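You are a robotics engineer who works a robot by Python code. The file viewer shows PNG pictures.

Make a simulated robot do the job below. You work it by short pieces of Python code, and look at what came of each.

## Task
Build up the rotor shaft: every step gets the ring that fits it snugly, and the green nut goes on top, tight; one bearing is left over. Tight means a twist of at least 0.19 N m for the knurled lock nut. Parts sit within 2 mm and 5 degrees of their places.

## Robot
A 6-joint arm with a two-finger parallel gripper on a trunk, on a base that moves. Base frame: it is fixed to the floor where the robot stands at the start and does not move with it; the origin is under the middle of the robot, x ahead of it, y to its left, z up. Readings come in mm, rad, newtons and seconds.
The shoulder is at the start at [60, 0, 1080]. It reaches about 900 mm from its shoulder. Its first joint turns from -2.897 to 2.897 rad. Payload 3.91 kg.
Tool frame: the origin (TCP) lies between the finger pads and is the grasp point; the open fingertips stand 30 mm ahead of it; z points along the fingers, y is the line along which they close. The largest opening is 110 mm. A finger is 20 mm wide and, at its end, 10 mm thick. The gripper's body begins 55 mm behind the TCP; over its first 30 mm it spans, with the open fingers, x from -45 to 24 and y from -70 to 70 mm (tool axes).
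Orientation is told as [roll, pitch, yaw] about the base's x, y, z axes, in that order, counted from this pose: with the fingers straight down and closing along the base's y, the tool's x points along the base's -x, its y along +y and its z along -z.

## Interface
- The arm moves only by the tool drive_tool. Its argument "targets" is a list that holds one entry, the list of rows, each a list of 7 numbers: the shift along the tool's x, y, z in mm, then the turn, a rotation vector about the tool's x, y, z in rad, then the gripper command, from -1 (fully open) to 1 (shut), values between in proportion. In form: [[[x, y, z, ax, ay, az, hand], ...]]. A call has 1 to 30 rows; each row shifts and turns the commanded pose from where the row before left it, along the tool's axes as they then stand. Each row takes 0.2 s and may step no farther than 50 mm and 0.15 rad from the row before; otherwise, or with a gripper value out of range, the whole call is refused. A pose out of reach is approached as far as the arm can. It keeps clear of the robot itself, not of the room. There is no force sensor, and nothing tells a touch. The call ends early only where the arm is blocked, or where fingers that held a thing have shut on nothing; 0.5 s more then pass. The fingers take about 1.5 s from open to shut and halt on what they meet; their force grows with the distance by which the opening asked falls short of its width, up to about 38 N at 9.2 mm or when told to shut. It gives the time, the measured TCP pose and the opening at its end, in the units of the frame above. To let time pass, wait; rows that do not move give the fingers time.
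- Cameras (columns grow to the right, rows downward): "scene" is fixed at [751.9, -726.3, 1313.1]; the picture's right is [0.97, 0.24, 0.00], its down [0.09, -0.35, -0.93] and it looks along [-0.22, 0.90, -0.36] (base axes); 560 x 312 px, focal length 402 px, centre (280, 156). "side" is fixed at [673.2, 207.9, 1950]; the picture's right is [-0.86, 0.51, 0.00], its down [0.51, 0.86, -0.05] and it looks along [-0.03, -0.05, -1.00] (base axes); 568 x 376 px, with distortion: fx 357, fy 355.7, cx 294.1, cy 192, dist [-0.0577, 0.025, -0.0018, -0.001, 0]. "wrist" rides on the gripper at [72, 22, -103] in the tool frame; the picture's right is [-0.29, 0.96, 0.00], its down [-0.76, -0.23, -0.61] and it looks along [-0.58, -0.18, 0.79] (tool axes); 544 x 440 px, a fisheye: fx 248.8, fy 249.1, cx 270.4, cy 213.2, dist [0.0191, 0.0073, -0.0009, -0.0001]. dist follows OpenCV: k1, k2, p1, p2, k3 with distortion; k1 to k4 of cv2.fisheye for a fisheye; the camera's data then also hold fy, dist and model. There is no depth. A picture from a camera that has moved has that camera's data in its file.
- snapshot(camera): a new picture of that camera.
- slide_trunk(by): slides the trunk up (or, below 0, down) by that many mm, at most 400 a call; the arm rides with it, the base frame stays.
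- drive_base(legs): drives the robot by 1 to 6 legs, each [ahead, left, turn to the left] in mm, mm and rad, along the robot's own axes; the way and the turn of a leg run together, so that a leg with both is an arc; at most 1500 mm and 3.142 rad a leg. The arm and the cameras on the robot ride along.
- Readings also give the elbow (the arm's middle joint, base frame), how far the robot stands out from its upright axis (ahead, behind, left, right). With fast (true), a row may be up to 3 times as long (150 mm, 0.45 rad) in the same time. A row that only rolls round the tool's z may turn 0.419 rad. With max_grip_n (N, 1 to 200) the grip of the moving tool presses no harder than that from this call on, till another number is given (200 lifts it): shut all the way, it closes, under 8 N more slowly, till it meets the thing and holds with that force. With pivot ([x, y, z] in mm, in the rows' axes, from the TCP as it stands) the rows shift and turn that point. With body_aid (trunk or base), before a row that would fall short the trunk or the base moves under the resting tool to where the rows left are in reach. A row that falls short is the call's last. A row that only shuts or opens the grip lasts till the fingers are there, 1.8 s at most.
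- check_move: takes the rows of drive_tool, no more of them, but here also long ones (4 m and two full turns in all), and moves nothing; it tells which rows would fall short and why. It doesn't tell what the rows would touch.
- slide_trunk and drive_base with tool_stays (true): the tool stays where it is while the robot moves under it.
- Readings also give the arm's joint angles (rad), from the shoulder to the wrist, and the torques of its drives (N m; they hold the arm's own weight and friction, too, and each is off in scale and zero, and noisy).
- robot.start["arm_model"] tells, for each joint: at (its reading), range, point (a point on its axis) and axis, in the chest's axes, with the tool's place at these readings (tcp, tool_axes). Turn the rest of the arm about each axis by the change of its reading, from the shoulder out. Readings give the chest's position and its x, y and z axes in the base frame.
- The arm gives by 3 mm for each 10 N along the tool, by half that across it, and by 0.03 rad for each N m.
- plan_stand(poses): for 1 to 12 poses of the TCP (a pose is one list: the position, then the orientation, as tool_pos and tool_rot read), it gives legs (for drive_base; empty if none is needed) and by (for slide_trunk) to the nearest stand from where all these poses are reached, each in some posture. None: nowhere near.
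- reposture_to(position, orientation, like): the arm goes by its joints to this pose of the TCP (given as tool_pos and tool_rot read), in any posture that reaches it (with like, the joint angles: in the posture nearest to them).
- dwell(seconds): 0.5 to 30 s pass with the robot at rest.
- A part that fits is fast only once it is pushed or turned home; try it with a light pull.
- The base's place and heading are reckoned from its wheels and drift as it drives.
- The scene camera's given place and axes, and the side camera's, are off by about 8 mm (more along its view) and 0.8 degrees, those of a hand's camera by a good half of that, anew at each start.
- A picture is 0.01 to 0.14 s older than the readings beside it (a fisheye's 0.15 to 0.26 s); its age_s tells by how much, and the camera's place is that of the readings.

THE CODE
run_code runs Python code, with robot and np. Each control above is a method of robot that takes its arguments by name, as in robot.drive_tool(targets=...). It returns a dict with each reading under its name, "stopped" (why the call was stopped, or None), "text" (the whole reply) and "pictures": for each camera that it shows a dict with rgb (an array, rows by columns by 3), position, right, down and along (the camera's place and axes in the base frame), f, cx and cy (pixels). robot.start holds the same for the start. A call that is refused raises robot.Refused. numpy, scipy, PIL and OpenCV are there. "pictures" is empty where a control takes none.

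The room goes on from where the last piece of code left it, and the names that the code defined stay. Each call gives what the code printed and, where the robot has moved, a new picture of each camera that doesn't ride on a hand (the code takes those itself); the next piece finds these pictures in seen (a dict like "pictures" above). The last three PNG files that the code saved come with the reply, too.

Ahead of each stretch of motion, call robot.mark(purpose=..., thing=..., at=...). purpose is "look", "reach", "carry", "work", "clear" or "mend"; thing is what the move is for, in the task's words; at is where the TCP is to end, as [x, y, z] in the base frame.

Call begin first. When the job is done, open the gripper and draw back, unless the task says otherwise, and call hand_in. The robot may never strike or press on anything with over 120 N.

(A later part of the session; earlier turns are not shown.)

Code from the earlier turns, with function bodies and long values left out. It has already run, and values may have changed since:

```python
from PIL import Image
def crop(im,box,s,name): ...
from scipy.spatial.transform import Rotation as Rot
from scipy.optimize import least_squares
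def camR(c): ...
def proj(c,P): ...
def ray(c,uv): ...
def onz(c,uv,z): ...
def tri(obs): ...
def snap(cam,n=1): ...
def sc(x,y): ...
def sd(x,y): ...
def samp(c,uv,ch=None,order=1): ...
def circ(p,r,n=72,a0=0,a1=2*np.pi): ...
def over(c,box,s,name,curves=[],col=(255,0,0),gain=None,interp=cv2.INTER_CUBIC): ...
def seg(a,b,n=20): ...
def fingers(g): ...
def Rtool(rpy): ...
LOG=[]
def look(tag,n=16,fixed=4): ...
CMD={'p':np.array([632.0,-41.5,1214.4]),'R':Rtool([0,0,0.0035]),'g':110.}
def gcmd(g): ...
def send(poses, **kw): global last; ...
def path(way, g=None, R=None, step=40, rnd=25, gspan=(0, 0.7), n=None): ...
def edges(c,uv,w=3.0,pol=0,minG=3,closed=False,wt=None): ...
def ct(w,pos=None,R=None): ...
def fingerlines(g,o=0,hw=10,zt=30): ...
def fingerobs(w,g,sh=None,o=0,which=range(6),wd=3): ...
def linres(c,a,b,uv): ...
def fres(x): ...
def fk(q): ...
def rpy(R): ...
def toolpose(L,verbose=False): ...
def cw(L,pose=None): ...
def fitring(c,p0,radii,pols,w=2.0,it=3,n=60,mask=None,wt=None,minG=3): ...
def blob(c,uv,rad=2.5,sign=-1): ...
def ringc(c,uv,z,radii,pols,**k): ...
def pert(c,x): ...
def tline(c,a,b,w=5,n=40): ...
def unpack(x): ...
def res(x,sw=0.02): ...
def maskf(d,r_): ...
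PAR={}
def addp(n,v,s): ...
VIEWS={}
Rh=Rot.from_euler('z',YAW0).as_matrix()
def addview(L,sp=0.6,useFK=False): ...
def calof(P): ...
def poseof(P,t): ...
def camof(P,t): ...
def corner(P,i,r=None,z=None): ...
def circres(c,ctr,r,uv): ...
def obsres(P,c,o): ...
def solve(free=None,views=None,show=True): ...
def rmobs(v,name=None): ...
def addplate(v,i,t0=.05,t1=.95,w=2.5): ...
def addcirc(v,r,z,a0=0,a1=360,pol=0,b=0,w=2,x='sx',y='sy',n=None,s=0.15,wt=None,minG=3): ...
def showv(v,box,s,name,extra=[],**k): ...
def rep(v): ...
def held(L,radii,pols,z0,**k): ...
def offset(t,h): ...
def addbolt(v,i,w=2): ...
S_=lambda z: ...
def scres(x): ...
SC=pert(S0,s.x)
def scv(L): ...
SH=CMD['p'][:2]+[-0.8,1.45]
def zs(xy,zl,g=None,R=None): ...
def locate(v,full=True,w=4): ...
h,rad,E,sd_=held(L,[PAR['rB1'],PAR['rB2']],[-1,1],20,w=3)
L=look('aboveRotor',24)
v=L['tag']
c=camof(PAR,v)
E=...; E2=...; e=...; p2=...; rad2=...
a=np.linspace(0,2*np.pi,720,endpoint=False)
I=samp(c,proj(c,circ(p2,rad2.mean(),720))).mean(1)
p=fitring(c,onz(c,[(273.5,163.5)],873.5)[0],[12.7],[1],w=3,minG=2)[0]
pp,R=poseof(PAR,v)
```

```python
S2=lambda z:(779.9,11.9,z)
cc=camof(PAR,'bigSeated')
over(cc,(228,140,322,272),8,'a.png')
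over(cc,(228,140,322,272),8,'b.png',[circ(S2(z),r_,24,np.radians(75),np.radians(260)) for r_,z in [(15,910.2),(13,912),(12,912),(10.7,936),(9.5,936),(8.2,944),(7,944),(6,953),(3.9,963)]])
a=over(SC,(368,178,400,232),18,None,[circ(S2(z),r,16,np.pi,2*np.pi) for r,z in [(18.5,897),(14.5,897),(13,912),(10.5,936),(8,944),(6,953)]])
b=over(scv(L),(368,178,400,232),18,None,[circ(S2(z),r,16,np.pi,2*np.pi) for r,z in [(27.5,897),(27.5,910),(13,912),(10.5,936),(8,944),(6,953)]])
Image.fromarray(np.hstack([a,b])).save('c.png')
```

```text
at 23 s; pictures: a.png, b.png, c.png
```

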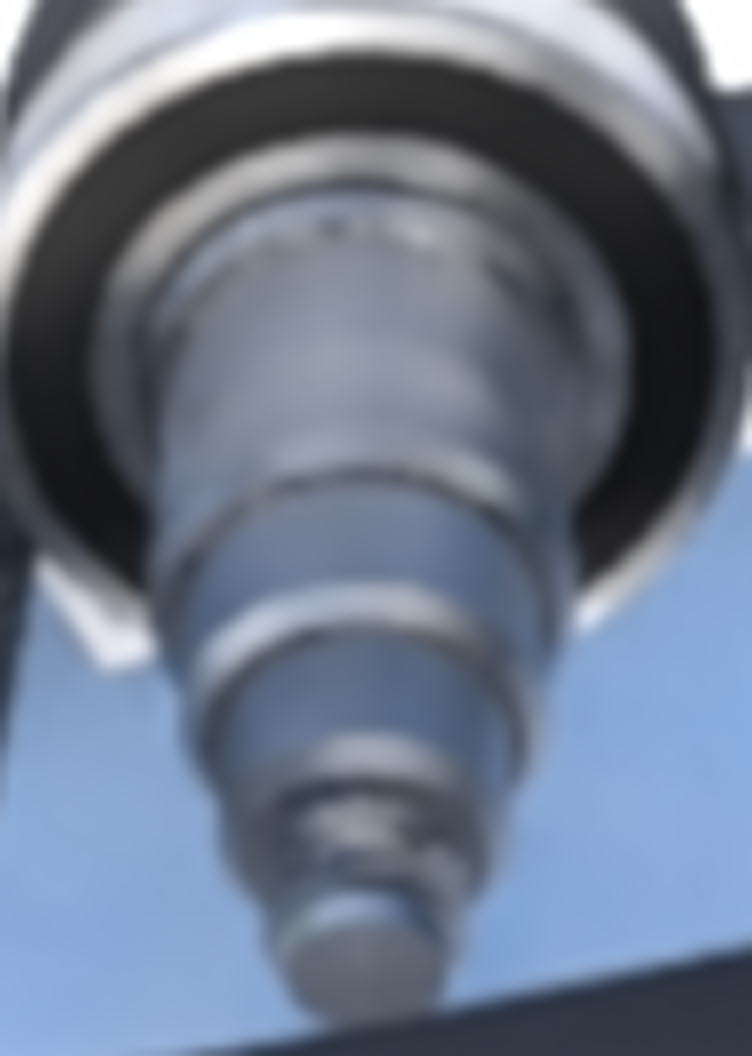

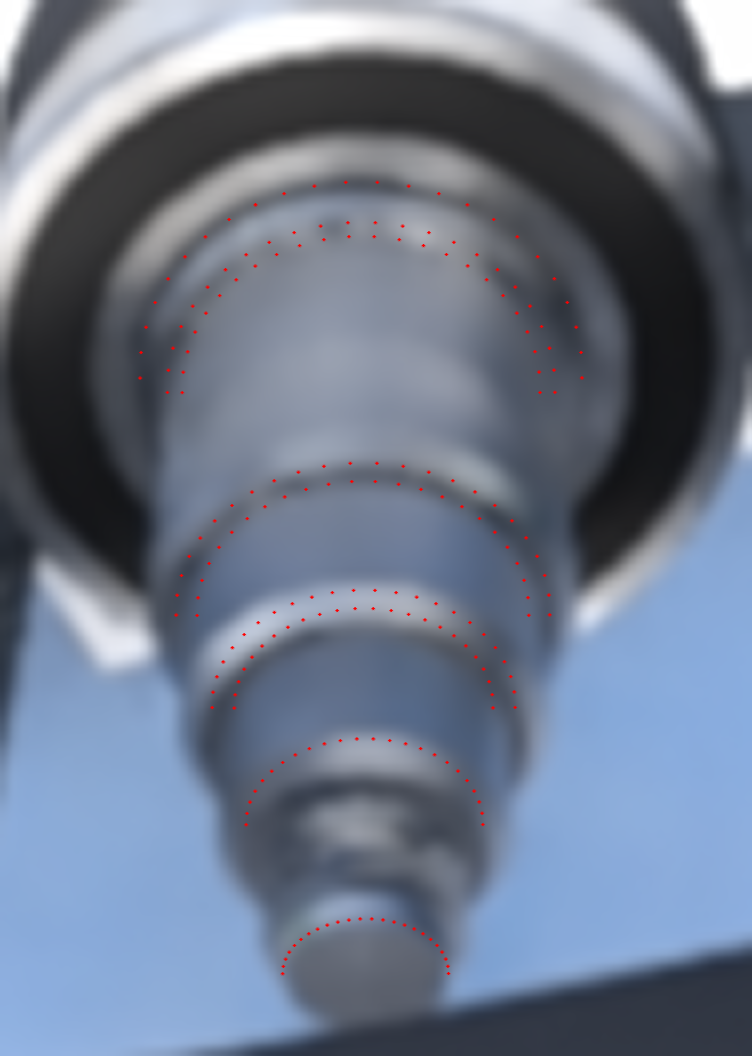

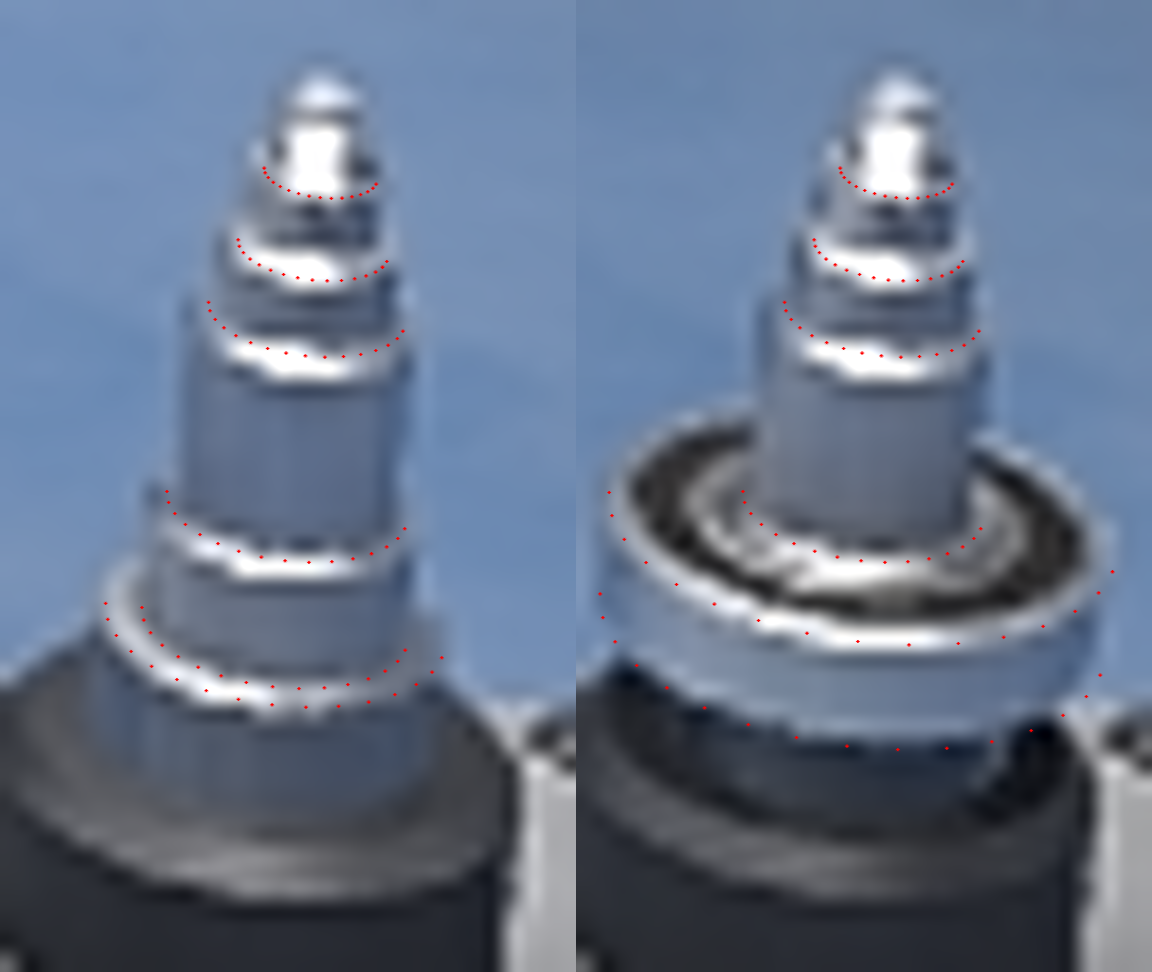

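```python
robot.mark(purpose='reach',thing='ribbed rotor ring (ring for the second step)',at=[831.2,424.0,885.5])
send(path([(831.2,424.0,885.5)],step=18))
L=look('atRotor',12,0); L['pose']=L['cmd'][:2]; addview(L)
c=ct(L['w']); p,rad,E,sd_=fitring(c,(0,0,14),[20.55,23.1],[1,-1],w=3); print(p,rad,rad.mean(),sd_)
if np.hypot(*p[:2])<2 and sd_<0.25:
    send([(CMD['p'],CMD['R'],0.)])
    L=look('gripRotor',20,0); L['pose']=L['cmd'][:2]; c=ct(L['w'])
    for z in (12,13,14,15):
        p,rad,E,sd_=fitring(c,(0,0,z),[20.55,23.1],[1,-1],w=3); p1,rad1,E1,sd1=fitring(c,p,[12.7],[1],w=3,minG=2); print(p,rad,sd_,p1,rad1,sd1)
over(c,(170,120,380,290),5,'a.png',E)
```

```text
n 4 t 24.0 stopped None cmd [831.2 424.  885.5] pos [828.8, 421.8, 883.3] d [-2.4 -2.2 -2.2] rot [-0.002, 0.002, 0.003] gap 69.9
   q [-0.443, 1.072, 0.0, 1.007, 0.0, 1.065, 0.443] tau [-1.33, -20.37, -0.05, -5.79, 0.11, -0.15, -0.17] chest [242.6, 169.6, 1079.3]
[ 1.087  1.171 14.   ] [20.26  22.604] 21.432179512216276 0.17058342760108225
n 1 t 25.2 stopped None cmd [831.2 424.  885.5] pos [829.8, 421.6, 884.9] d [-1.4 -2.4 -0.6] rot [-0.004, 0.002, 0.002] gap 45.4
   q [-0.445, 1.072, 0.0, 1.005, -0.003, 1.066, 0.447] tau [-1.66, -20.17, -0.03, -5.86, 0.27, -0.28, -0.11] chest [242.5, 169.5, 1079.3]
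[ 1.672  0.376 12.   ] [20.122 22.5  ] 0.16000103157077916 [ 1.458  0.322 12.   ] [12.28] 0.1110073435713117
[ 1.057  0.201 13.   ] [20.31 22.71] 0.15942671977044043 [ 0.841  0.145 13.   ] [12.395] 0.1118235230516289
[ 0.442  0.025 14.   ] [20.498 22.921] 0.16096390784522185 [ 0.224 -0.031 14.   ] [12.509] 0.11263844942556211
[-0.174 -0.151 15.   ] [20.685 23.131] 0.1630463169277938 [-0.392 -0.207 15.   ] [12.624] 0.1134510097556376
at 25 s; pictures: scene, side, a.png
```

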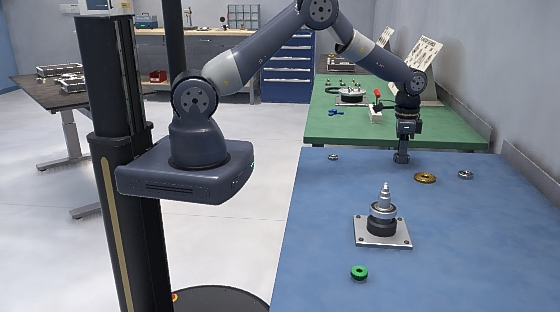

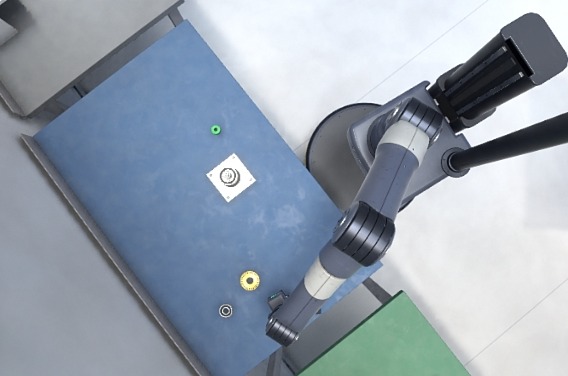

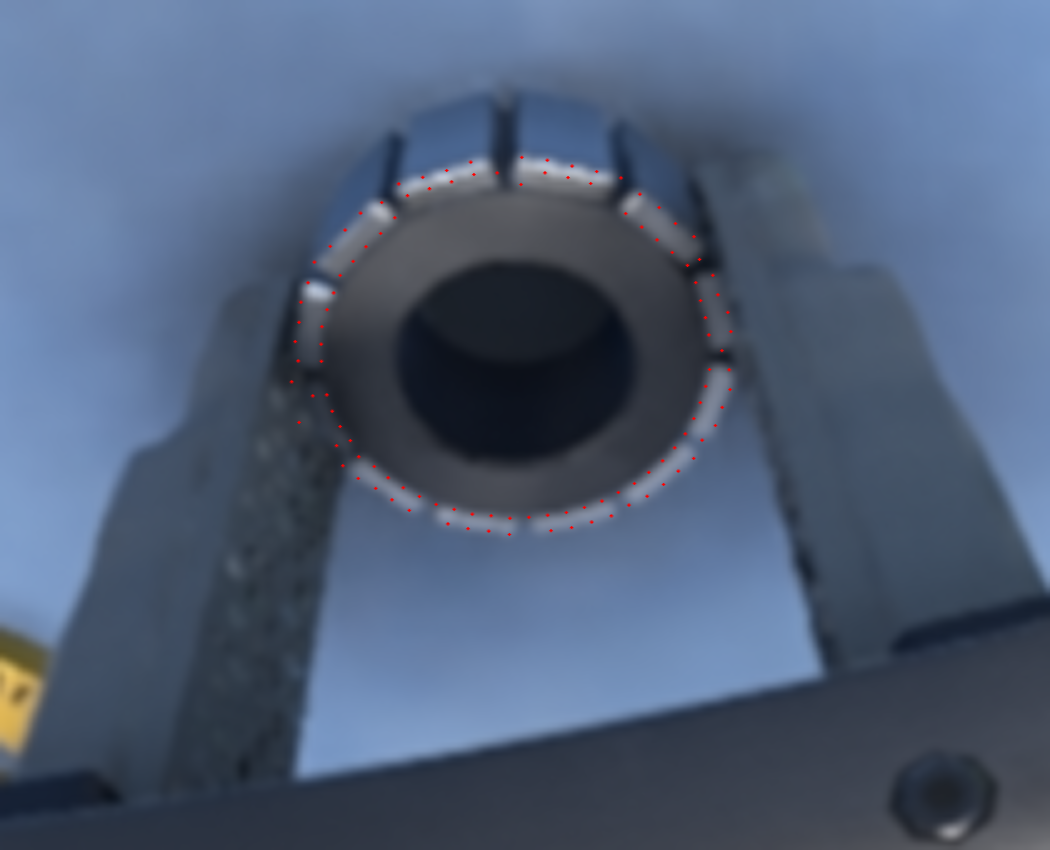

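```python
SH=np.array([779.6,11.9])
robot.mark(purpose='carry',thing='ribbed rotor ring onto the second step of the rotor shaft',at=[*SH,977])
def carry(xy,ztop,zend,step=45):
    p0=CMD['p']; ps=path([(p0[0],p0[1],ztop+10),(*xy,ztop+14),(*xy,ztop-6)],step=step,rnd=[110,18])
    n=max(2,int(np.ceil((ztop-6-zend)/9)))
    return ps+zs(xy,[ztop-6+(zend-ztop+6)*(1-(1-i/n)**1.4) for i in range(1,n+1)],R=ps[-1][1])
send(carry(SH,1016,977))
L=look('rotorAbove',24); L['pose']=L['cmd'][:2]; toolpose(L,True); addview(L,1.0); v=L['tag']; locate(v); rep(v)
c=ct(L['w']); h,rad,E,sd_=fitring(c,(0,0,14),[20.5,22.9],[1,-1],w=3); h1,rad1,E1,sd1=fitring(c,h,[12.5],[0],w=2,minG=2); print(h,rad,sd_,h1,rad1,sd1)
d=offset(v,h+[-.2,-.05,22])
showv(v,(150,40,400,280),4,'a.png',E+E1+[circ(S2(963),3.9,20)])
```

```text
n 21 t 30.4 stopped None cmd [779.6  11.9 977. ] pos [776.9, 9.2, 977.1] d [-2.7 -2.7  0.1] rot [-0.002, 0.001, 0.002] gap 45.4
   q [0.328, 0.728, 0.0, 1.349, -0.003, 1.063, -0.326] tau [-2.12, -17.15, -0.11, -6.42, 0.03, -0.14, -0.06] chest [243.4, 168.4, 1080.3]
cam [776.504  10.834 975.756] [-0.003  0.003  0.005] read [776.9   9.2 977.1] [-0.002  0.001  0.002] fk [776.213   8.813 977.67 ] [-0.003  0.     0.003] fk chest [ 532.35  -161.44  -102.098] [-0.003 -0.001 -0.   ]
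bolt rotorAbove 0 [4.78] 0.08255094752306125
bolt rotorAbove 1 [4.598] 0.07920802363697188
cost 6.964762035496424 rotorAbove0=-0.38(0.18) rotorAbove1=-1.43(0.19) rotorAbove2=-1.41(0.20) rotorAbove3=-0.0002(0.0014) rotorAbove4=-0.0002(0.0015) rotorAbove5=0.0001(0.0011)
rotorAbove [('pl0_0.05', 26, -0.07, 0.13), ('pl1_0.05', 13, 0.05, 0.08), ('pl3_0.25', 21, 0.01, 0.07), ('rc_zp_115', 13, 0.04, 0.15), ('bolt0', 1, -0.15, 0.01), ('bolt1', 1, 0.03, 0.07)]
[ 0.164 -0.019 14.   ] [20.413 22.948] 0.1568701629816509 [-0.203  0.226 14.   ] [12.5] 0.21975222222067714
ring at [779.25   10.299 939.588] shaft minus ring [-0.045  1.758] tilt [-0.003  0.     0.003]
at 30 s; pictures: scene, side, a.png
```

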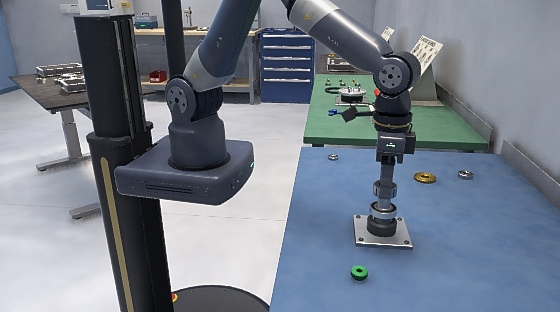

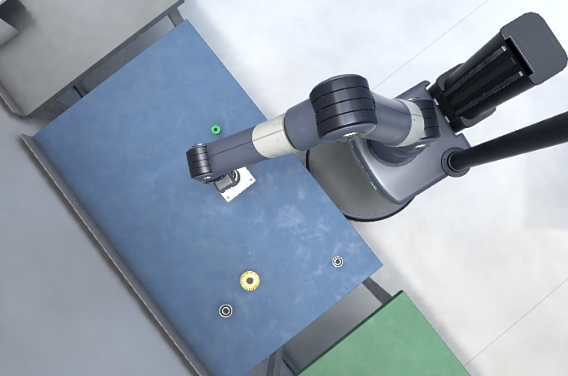

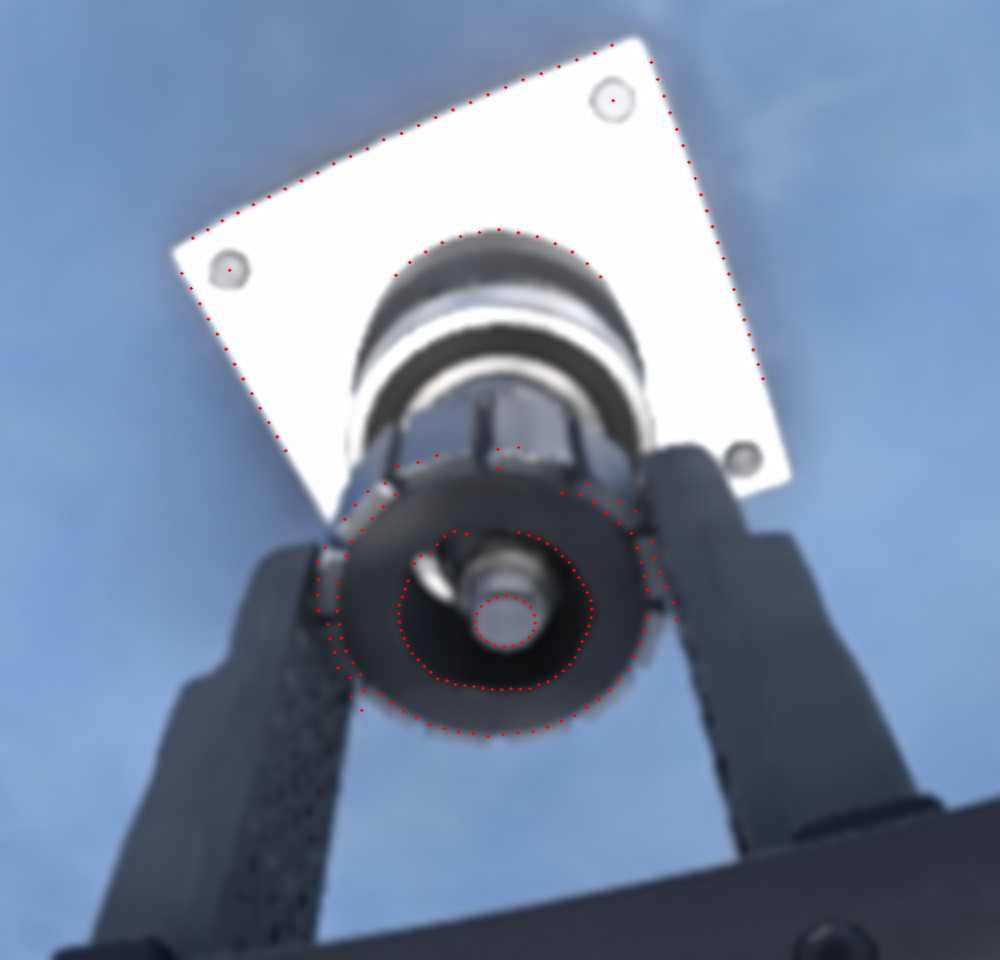

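```python
SH=CMD['p'][:2]+[0.3,1.45]
robot.mark(purpose='work',thing='ribbed rotor ring pressed home on the second step',at=[*SH,949.4])
send(zs(SH,[976,974,972,969,965,960,955,951,947,943]))
L=look('rotorSeated',20); L['pose']=L['cmd'][:2]; addview(L,1.5,True); v=L['tag']; locate(v); rep(v)
c=ct(L['w']); h,rad,E,sd_=fitring(c,(0,0,14),[20.5,22.9],[1,-1],w=3); print(h,rad,sd_)
d=offset(v,h+[-.2,-.05,22])
showv(v,(150,40,400,280),4,'a.png',[circ(S2(963),3.9,20)])
```

```text
n 10 t 32.7 stopped None cmd [779.9   13.35 943.  ] pos [778.2, 10.6, 950.1] d [-1.7  -2.75  7.1 ] rot [-0.004, 0.004, 0.002] gap 45.4
   q [0.323, 0.778, 0.0, 1.36, -0.007, 1.007, -0.319] tau [-3.19, -7.71, -0.21, -2.29, 0.84, -0.77, -0.12] chest [242.5, 168.4, 1080.9]
bolt rotorSeated 0 [4.787] 0.040772298724994105
bolt rotorSeated 1 [4.639] 0.05852786291725387
cost 6.717860624205328 rotorSeated0=0.31(0.14) rotorSeated1=-0.27(0.15) rotorSeated2=-1.06(0.17) rotorSeated3=0.0003(0.0015) rotorSeated4=-0.0004(0.0015) rotorSeated5=-0.0001(0.0010)
rotorSeated [('pl0_0.05', 26, -0.03, 0.14), ('pl1_0.05', 13, 0.02, 0.14), ('pl3_0.25', 21, -0.03, 0.1), ('rc_zp_115', 13, 0.07, 0.17), ('bolt0', 1, -0.11, 0.06), ('bolt1', 1, 0.06, 0.06)]
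[ 0.156 -0.026 14.   ] [20.414 22.844] 0.18831388208877087
ring at [780.118  11.878 912.222] shaft minus ring [-0.913  0.179] tilt [-0.004  0.006  0.003]
at 33 s; pictures: scene, side, a.png
```

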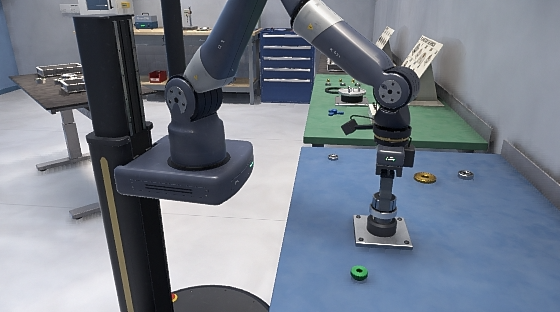

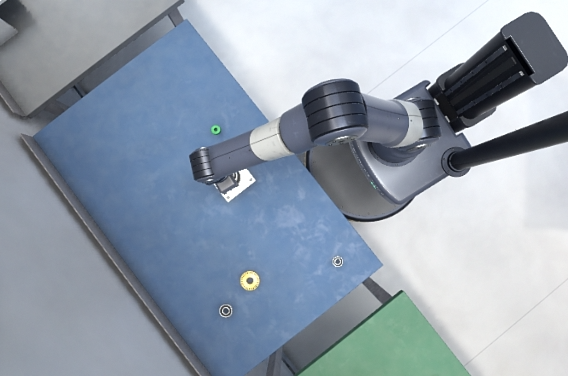

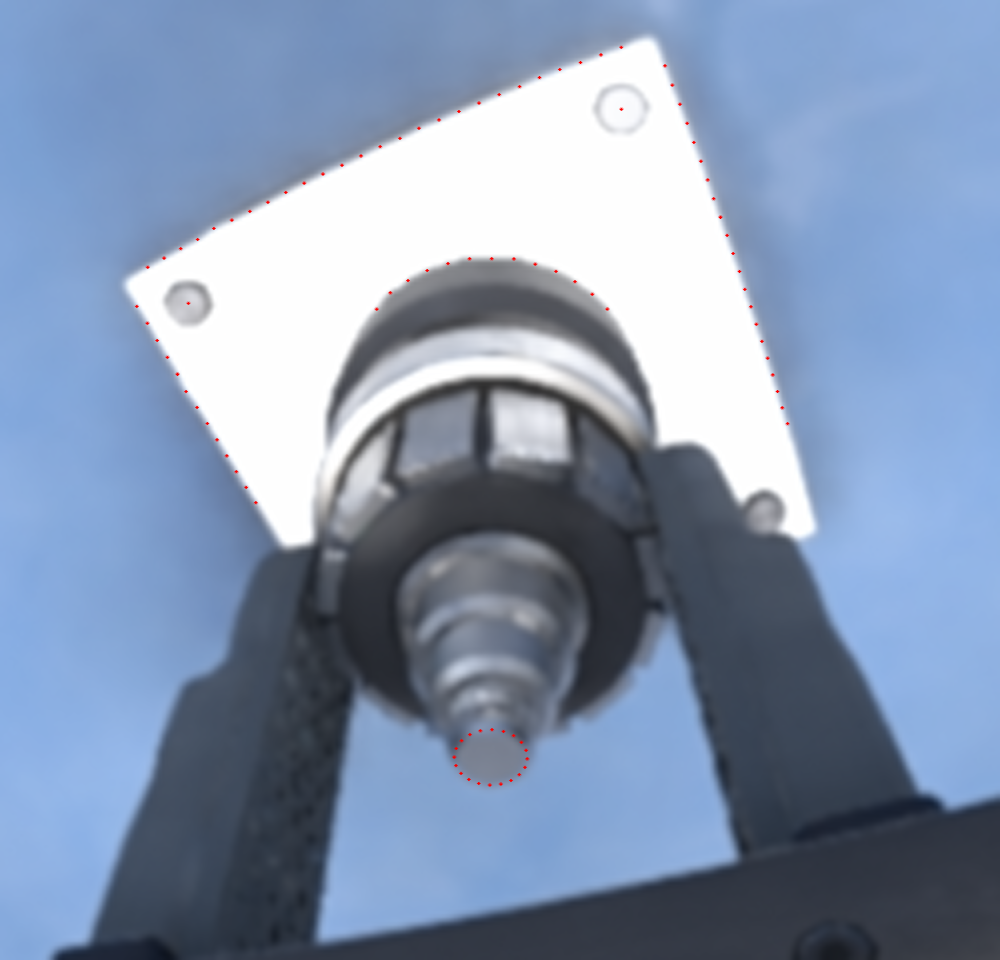

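```python
robot.mark(purpose='clear',thing='ribbed rotor ring on the rotor shaft',at=[*SH,950])
send(zs(SH,[950])+zs(SH,[950],g=62.))
robot.mark(purpose='reach',thing='brass disc (ring for the third step)',at=[890.3,311,903])
send(path([(*SH,1027),(890.3,311,1005),(890.3,311,903)],g=80,step=48,rnd=[36,100]))
L=look('aboveBrass',24); L['pose']=L['cmd'][:2]; toolpose(L,True); addview(L); v=L['tag']
over(L['w'],(0,0,544,300),2,'a.png')
over(L['w'],(200,90,340,220),7,'b.png')
over(scv(L),(360,145,450,245),10,'c.png',[circ(S2(934.2),23,48)])
```

```text
n 2 t 33.4 stopped None cmd [779.9   13.35 950.  ] pos [778.0, 12.1, 948.7] d [-1.9  -1.25 -1.3 ] rot [-0.003, 0.004, 0.002] gap 62.6
   q [0.321, 0.777, 0.0, 1.361, -0.007, 1.007, -0.318] tau [-1.47, -16.66, -0.37, -5.33, 0.15, -0.22, -0.12] chest [242.5, 168.4, 1079.7]
n 14 t 36.8 stopped None cmd [890.3 311.  903. ] pos [884.6, 308.8, 903.0] d [-5.7 -2.2  0. ] rot [-0.001, 0.005, 0.003] gap 80.6
   q [-0.232, 1.08, 0.0, 0.923, 0.002, 1.138, 0.232] tau [-1.67, -20.77, -0.25, -6.32, 0.13, -0.15, -0.1] chest [243.5, 170.2, 1079.6]
cam [885.288 311.126 902.782] [0.003 0.005 0.004] read [884.6 308.8 903. ] [-0.001  0.005  0.003] fk [885.91  310.474 904.229] [0.001 0.001 0.003] fk chest [ 643.103  138.162 -174.489] [ 0.002 -0.    -0.001]
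at 37 s; pictures: scene, side, a.png, b.png, c.png
```

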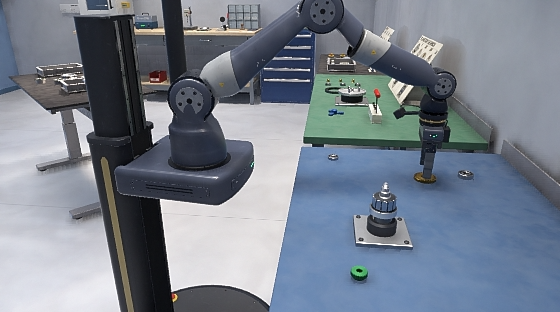

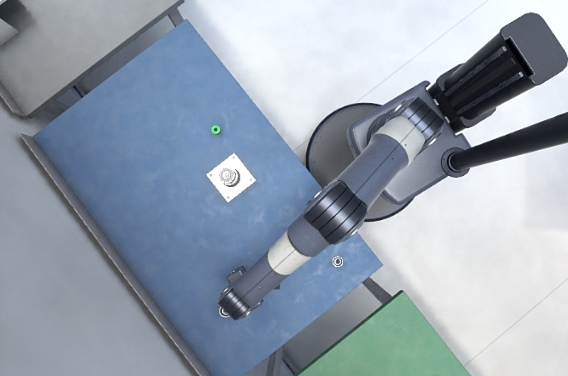

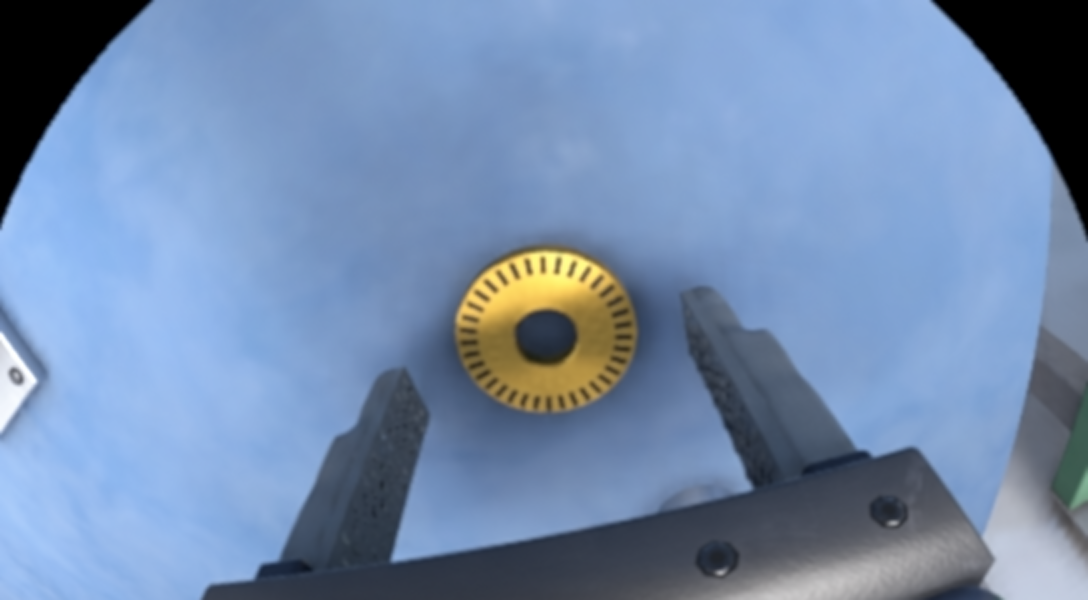

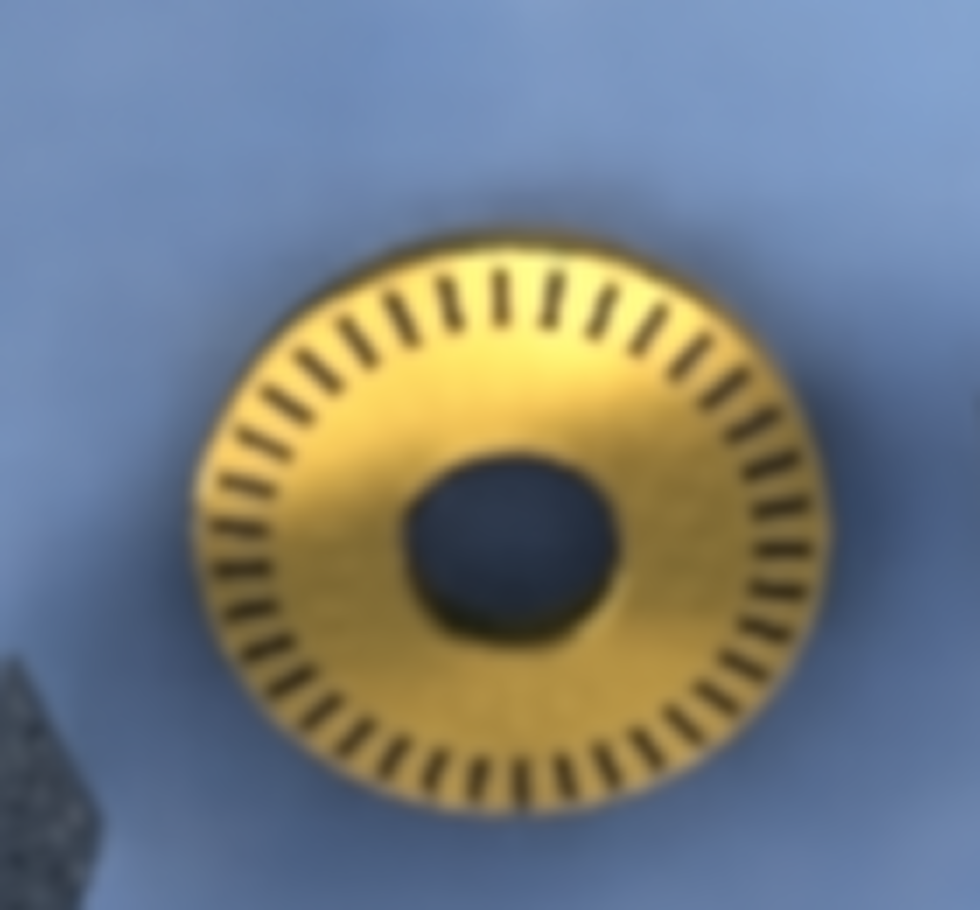

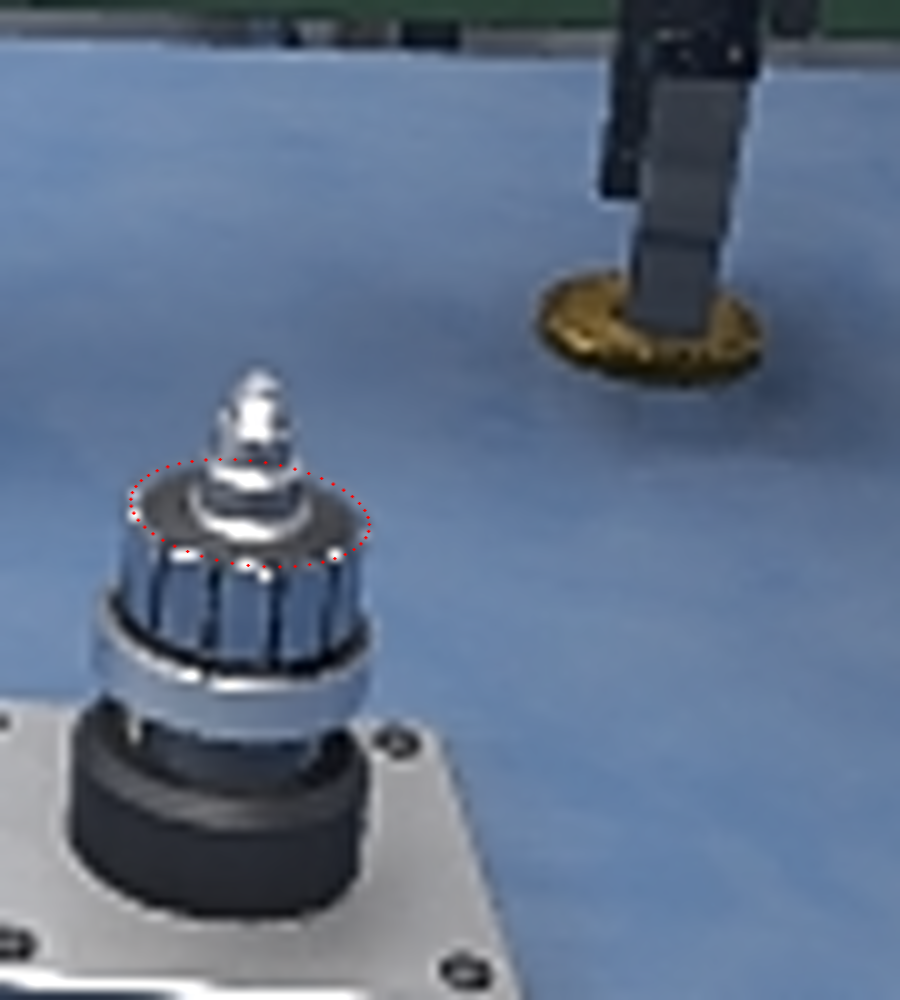

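```python
c=camof(PAR,v)
for z in (853,854,855,856,857):
    p,rad,E,sd_=fitring(c,onz(c,[(272.7,168)],z)[0],[10,30],[1,-1],w=3,wt=[1,0,-.3])
    e=edges(c,proj(c,circ(p-[0,0,6],10,12,np.radians(-55),np.radians(25))),2.5,-1,minG=1,wt=[0,0,1])
    zb=least_squares(lambda x:circres(c,np.r_[p[:2],x[0]],rad[0],e),[849]).x
    e2=edges(c,proj(c,circ(p-[0,0,6],30,12,np.radians(140),np.radians(195))),2,1,minG=1,wt=[0,0,1])
    zb2=least_squares(lambda x:circres(c,np.r_[p[:2],x[0]],rad[1],e2),[849]).x
    print(p,rad,sd_,zb,zb2)
for t,LL in VIEWS.items():
    pf,Rf=fk(LL['r']['joint angles']); print(t,(Rh@pf+[245.3,170.6,1078.6])-LL['pose'][0], poseof(PAR,t)[0]-LL['pose'][0], LL['r']['chest position'][2])
```

```text
[894.353 310.131 853.   ] [10.226 29.763] 0.15815289029506108 [847.14] [847.325]
[893.86  310.266 854.   ] [10.156 29.558] 0.15707931204148284 [848.18] [848.364]
[893.368 310.401 855.   ] [10.085 29.353] 0.15600606098744585 [849.22] [849.403]
[892.875 310.537 856.   ] [10.015 29.147] 0.15493161174520065 [850.26] [850.439]
[892.382 310.672 857.   ] [ 9.944 28.942] 0.15385694791225646 [851.299] [851.409]
afterdrive [ 0.449 -0.216 -0.529] [-1.621 -1.534 -0.469] 1079.5
aboveBig [-1.209  0.583  0.475] [-0.399  0.911  0.869] 1080.0
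bigOverTip [-0.434  0.727  1.027] [ 0.042  0.789 -0.5  ] 1080.1
aboveBig2 [-0.227 -1.362 -0.233] [ 0.171 -0.08   0.726] 1080.1
atBig2 [0.534 0.121 0.547] [0.916 0.224 0.384] 1080.1
bigAboveSeat [ 0.301  1.02  -0.356] [ 0.93  -0.29  -1.224] 1080.1
bigSeated [ 1.772 -0.115  5.017] [ 1.468 -0.357  4.449] 1080.3
bigPressed [ 1.396 -0.517  9.501] [ 1.517 -0.316  9.23 ] 1080.7
bigPull [ 1.207 -0.456  0.274] [ 1.561 -0.375 -2.53 ] 1080.2
aboveRotor [-0.692 -0.143 -1.092] [0. 0. 0.] 1079.3
atRotor [ 0.319 -1.189 -0.678] [0. 0. 0.] 1079.3
rotorAbove [-1.388 -0.876 -0.498] [-0.378 -1.433 -1.412] 1080.3
rotorSeated [ 0.07  -0.986  5.482] [ 0.382 -1.257  5.221] 1080.9
aboveBrass [-2.385  0.012  1.111] [0. 0. 0.] 1079.6
at 37 s; pictures: none, as the robot has not moved
```

```python
robot.mark(purpose='reach',thing='brass disc (ring for the third step)',at=[892.8,310.5,880.9])
send(path([(892.8,310.5,880.9)],step=10))
L=look('atBrass',12,0); L['pose']=L['cmd'][:2]; addview(L)
c=ct(L['w']); h,rad,E,sd_=held(L,[10.05,29.25],[1,-1],25.5,w=3,wt=[1,0,-.3]); print(h,rad,sd_)
if np.hypot(*h[:2])<1.8 and sd_<0.25 and 23.8<h[2]<26.2:
    send([(CMD['p'],CMD['R'],0.)])
    L=look('gripBrass',20,0); L['pose']=L['cmd'][:2]; c=ct(L['w'])
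    for z in (24,25,26):
        p,rad,E,sd_=fitring(c,(0,0,z),[10.05,29.25],[1,-1],w=3,wt=[1,0,-.3]); print(p,rad,sd_)
over(c,(160,110,390,290),4.5,'a.png',E)
```

```text
n 4 t 37.8 stopped None cmd [892.8 310.5 880.9] pos [890.5, 308.0, 880.7] d [-2.3 -2.5 -0.2] rot [-0.001, 0.005, 0.002] gap 80.3
   q [-0.229, 1.129, 0.0, 0.902, 0.002, 1.112, 0.23] tau [-0.71, -18.44, -0.22, -6.38, -0.13, -0.52, -0.08] chest [243.3, 170.2, 1079.7]
[ 1.199  0.284 25.627] [10.18 29.12] 0.1291606564513632
n 1 t 39.0 stopped None cmd [892.8 310.5 880.9] pos [889.9, 309.1, 880.1] d [-2.9 -1.4 -0.8] rot [-0.001, 0.005, 0.003] gap 57.2
   q [-0.229, 1.133, 0.0, 0.895, 0.002, 1.115, 0.229] tau [-1.31, -19.26, -0.28, -5.1, -0.13, 0.12, -0.03] chest [243.4, 170.2, 1079.6]
[ 2.932 -0.177 24.   ] [10.066 29.071] 0.1758110192940272
[ 2.389 -0.34  25.   ] [10.151 29.315] 0.17738726899291102
[ 1.847 -0.503 26.   ] [10.236 29.559] 0.178874849072729
at 39 s; pictures: scene, side, a.png
```

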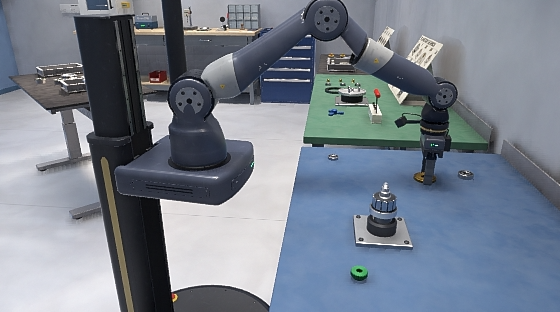

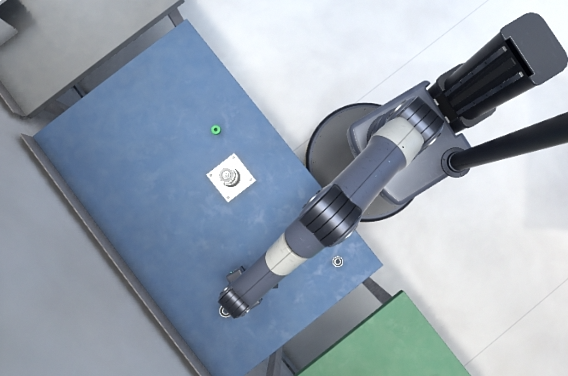

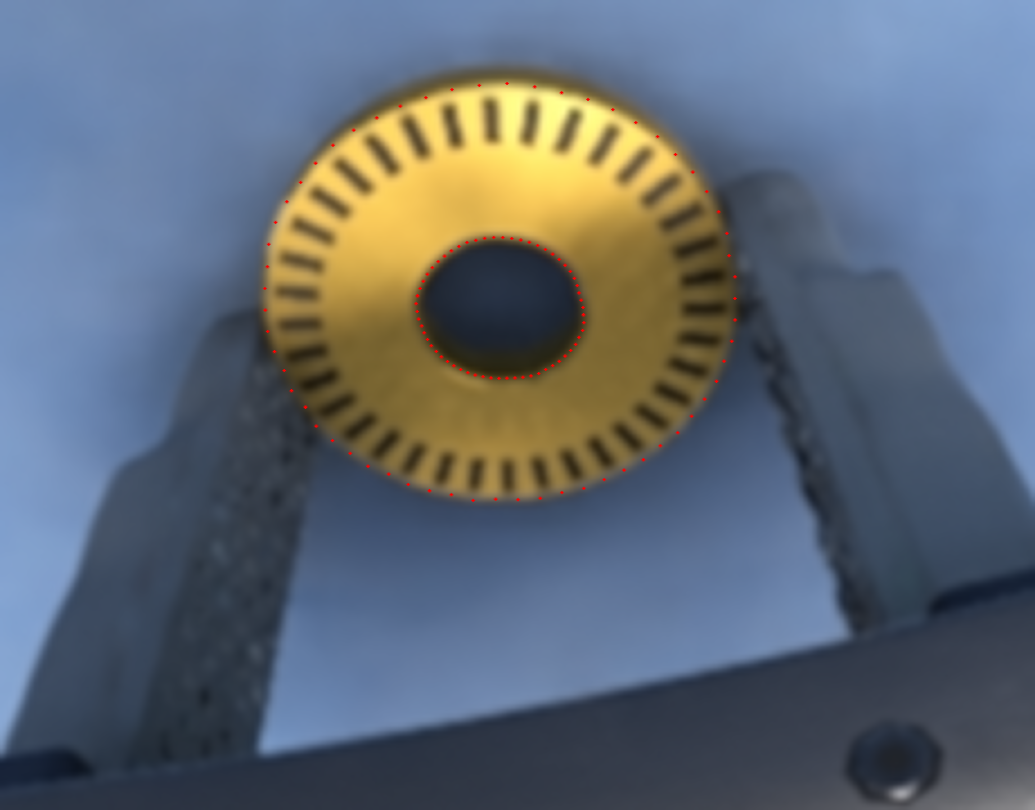

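```python
SH=np.array([783.0,13.2])
robot.mark(purpose='carry',thing='brass disc onto the third step of the rotor shaft',at=[*SH,980])
send(carry(SH,1010,980))
L=look('brassAbove',24); L['pose']=L['cmd'][:2]; toolpose(L,True); addview(L,1.0); v=L['tag']; locate(v); rep(v)
c=ct(L['w'])
def tiltfit(c,E,radii,p0,rsig=0.01):
    def f(x):
        Rr=Rot.from_rotvec([x[3],x[4],0]).as_matrix(); cc=ct(c,Rr.T@(c['position']-x[:3]),camR(c)@Rr)
        return np.r_[np.concatenate([circres(cc,np.zeros(3),r_,e) for r_,e in zip(x[5:],E)])/.25,(x[-1]-radii[-1])/rsig]
    s=least_squares(f,np.r_[p0,0,0,radii],loss='soft_l1'); return s.x
for LL in (LOG[-2],L):
    c=ct(LL['w']); h,rad,E,sd_=fitring(c,(2.9,-.2,24),[10.05,29.1],[1,-1],w=3,wt=[1,0,-.7]); print(h,rad,sd_,tiltfit(c,E,[10.05,29.05],h))
d=offset(v,h+[0,0,6])
showv(v,(150,40,400,280),4,'a.png',E+[circ(S2(963),3.9,20)])
over(scv(L),(360,175,410,245),13,'c.png')
```

```text
n 17 t 42.8 stopped None cmd [783.   13.2 980. ] pos [779.3, 11.5, 979.4] d [-3.7 -1.7 -0.6] rot [-0.001, 0.006, 0.003] gap 57.2
   q [0.323, 0.735, 0.0, 1.332, -0.002, 1.08, -0.321] tau [-1.67, -17.32, -0.14, -6.2, 0.05, -0.18, -0.07] chest [243.1, 167.7, 1080.2]
cam [779.739  13.242 978.417] [-0.     0.007  0.006] read [779.3  11.5 979.4] [-0.001  0.006  0.003] fk [779.115   9.88  978.828] [0.    0.006 0.003] fk chest [ 535.557 -159.694 -100.836] [ 0.     0.005 -0.001]
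bolt brassAbove 0 [4.715] 0.12382699422032761
bolt brassAbove 1 [4.549] 0.08143525922864026
cost 5.165857333431612 brassAbove0=0.11(0.18) brassAbove1=-0.60(0.19) brassAbove2=-1.05(0.21) brassAbove3=0.0001(0.0014) brassAbove4=-0.0001(0.0015) brassAbove5=-0.0001(0.0011)
brassAbove [('pl0_0.05', 26, -0.06, 0.14), ('pl1_0.05', 13, 0.04, 0.05), ('pl3_0.25', 21, 0.03, 0.09), ('rc_zp_115', 13, 0.05, 0.13), ('bolt0', 1, -0.01, 0.03), ('bolt1', 1, -0.08, 0.11)]
[ 2.969 -0.158 24.   ] [10.028 29.108] 0.13782360594477439 [ 2.906 -0.213 24.232 -0.004 -0.015 10.018 29.05 ]
[ 2.862 -0.176 24.   ] [10.338 28.946] 0.14244700399551924 [ 2.541 -0.276 24.62   0.003 -0.005 10.374 29.05 ]
ring at [780.052  12.431 948.965] shaft minus ring [-0.847 -0.374] tilt [0.001 0.007 0.002]
at 43 s; pictures: scene, side, a.png, c.png
```

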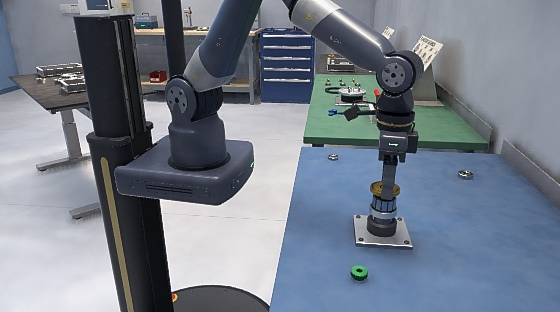

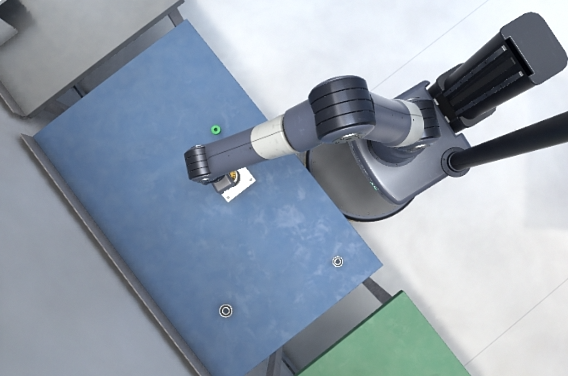

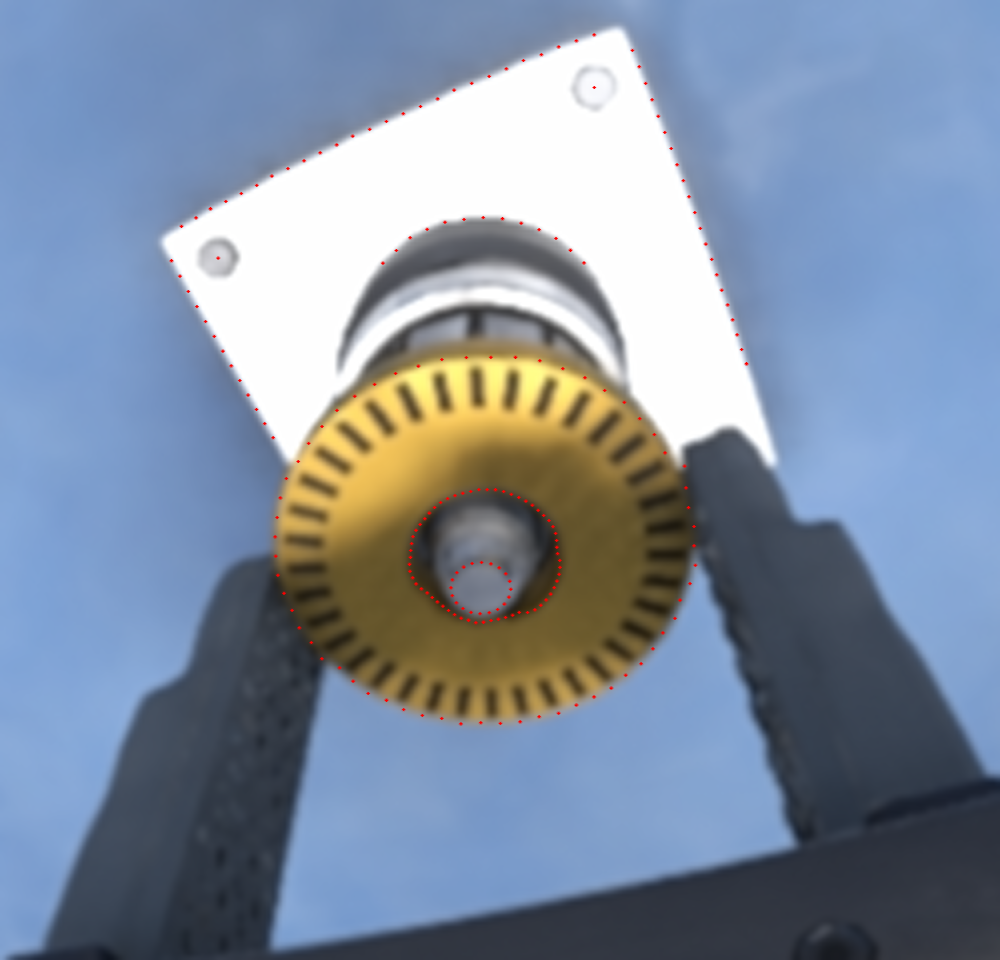

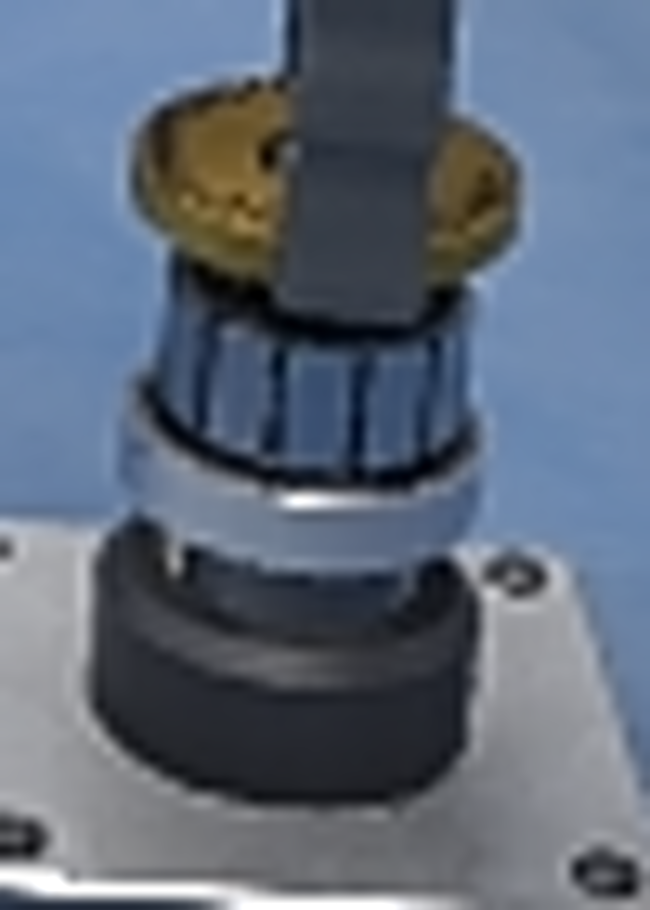

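```python
SH=CMD['p'][:2]+[-0.2,-0.5]
robot.mark(purpose='work',thing='brass disc pressed home on the third step',at=[*SH,967])
send(zs(SH,[978.5,976.5,974.5,972,969,966,963.5]))
L=look('brassSeated',20); L['pose']=L['cmd'][:2]; addview(L,1.5,True); v=L['tag']; locate(v); rep(v)
c=ct(L['w']); h,rad,E,sd_=fitring(c,(2.9,-.2,24),[29.],[-1],w=3,wt=[1,0,-.7]); print(h,rad,sd_,tiltfit(c,E,[29.0],h))
d=offset(v,h+[0,0,6])
showv(v,(150,40,400,280),4,'a.png',E+[circ(S2(963),3.9,20)])
```

```text
n 7 t 44.3 stopped None cmd [782.8  12.7 963.5] pos [780.7, 10.7, 968.8] d [-2.1 -2.   5.3] rot [-0.002, 0.005, 0.003] gap 57.2
   q [0.323, 0.752, 0.0, 1.333, -0.002, 1.058, -0.321] tau [-1.28, -10.32, -0.08, -3.72, 0.18, -0.43, -0.14] chest [241.7, 168.9, 1080.1]
bolt brassSeated 0 [4.784] 0.0453315553327478
bolt brassSeated 1 [4.672] 0.08370504017295266
cost 6.255734371546858 brassSeated0=-0.39(0.17) brassSeated1=0.06(0.18) brassSeated2=-1.41(0.19) brassSeated3=0.0002(0.0015) brassSeated4=-0.0002(0.0015) brassSeated5=0.0004(0.0011)
brassSeated [('pl0_0.05', 26, -0.08, 0.13), ('pl1_0.05', 13, 0.02, 0.07), ('pl3_0.25', 21, 0.02, 0.1), ('rc_zp_115', 13, 0.1, 0.17), ('bolt0', 1, -0.11, 0.0), ('bolt1', 1, 0.12, 0.03)]
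[ 2.823 -0.282 24.   ] [28.938] 0.13347161310848676 [ 2.561 -0.353 24.577  0.007 -0.008 29.   ]
ring at [780.323  11.812 937.516] shaft minus ring [-1.118  0.245] tilt [-0.001  0.003  0.003]
at 44 s; pictures: scene, side, a.png
```

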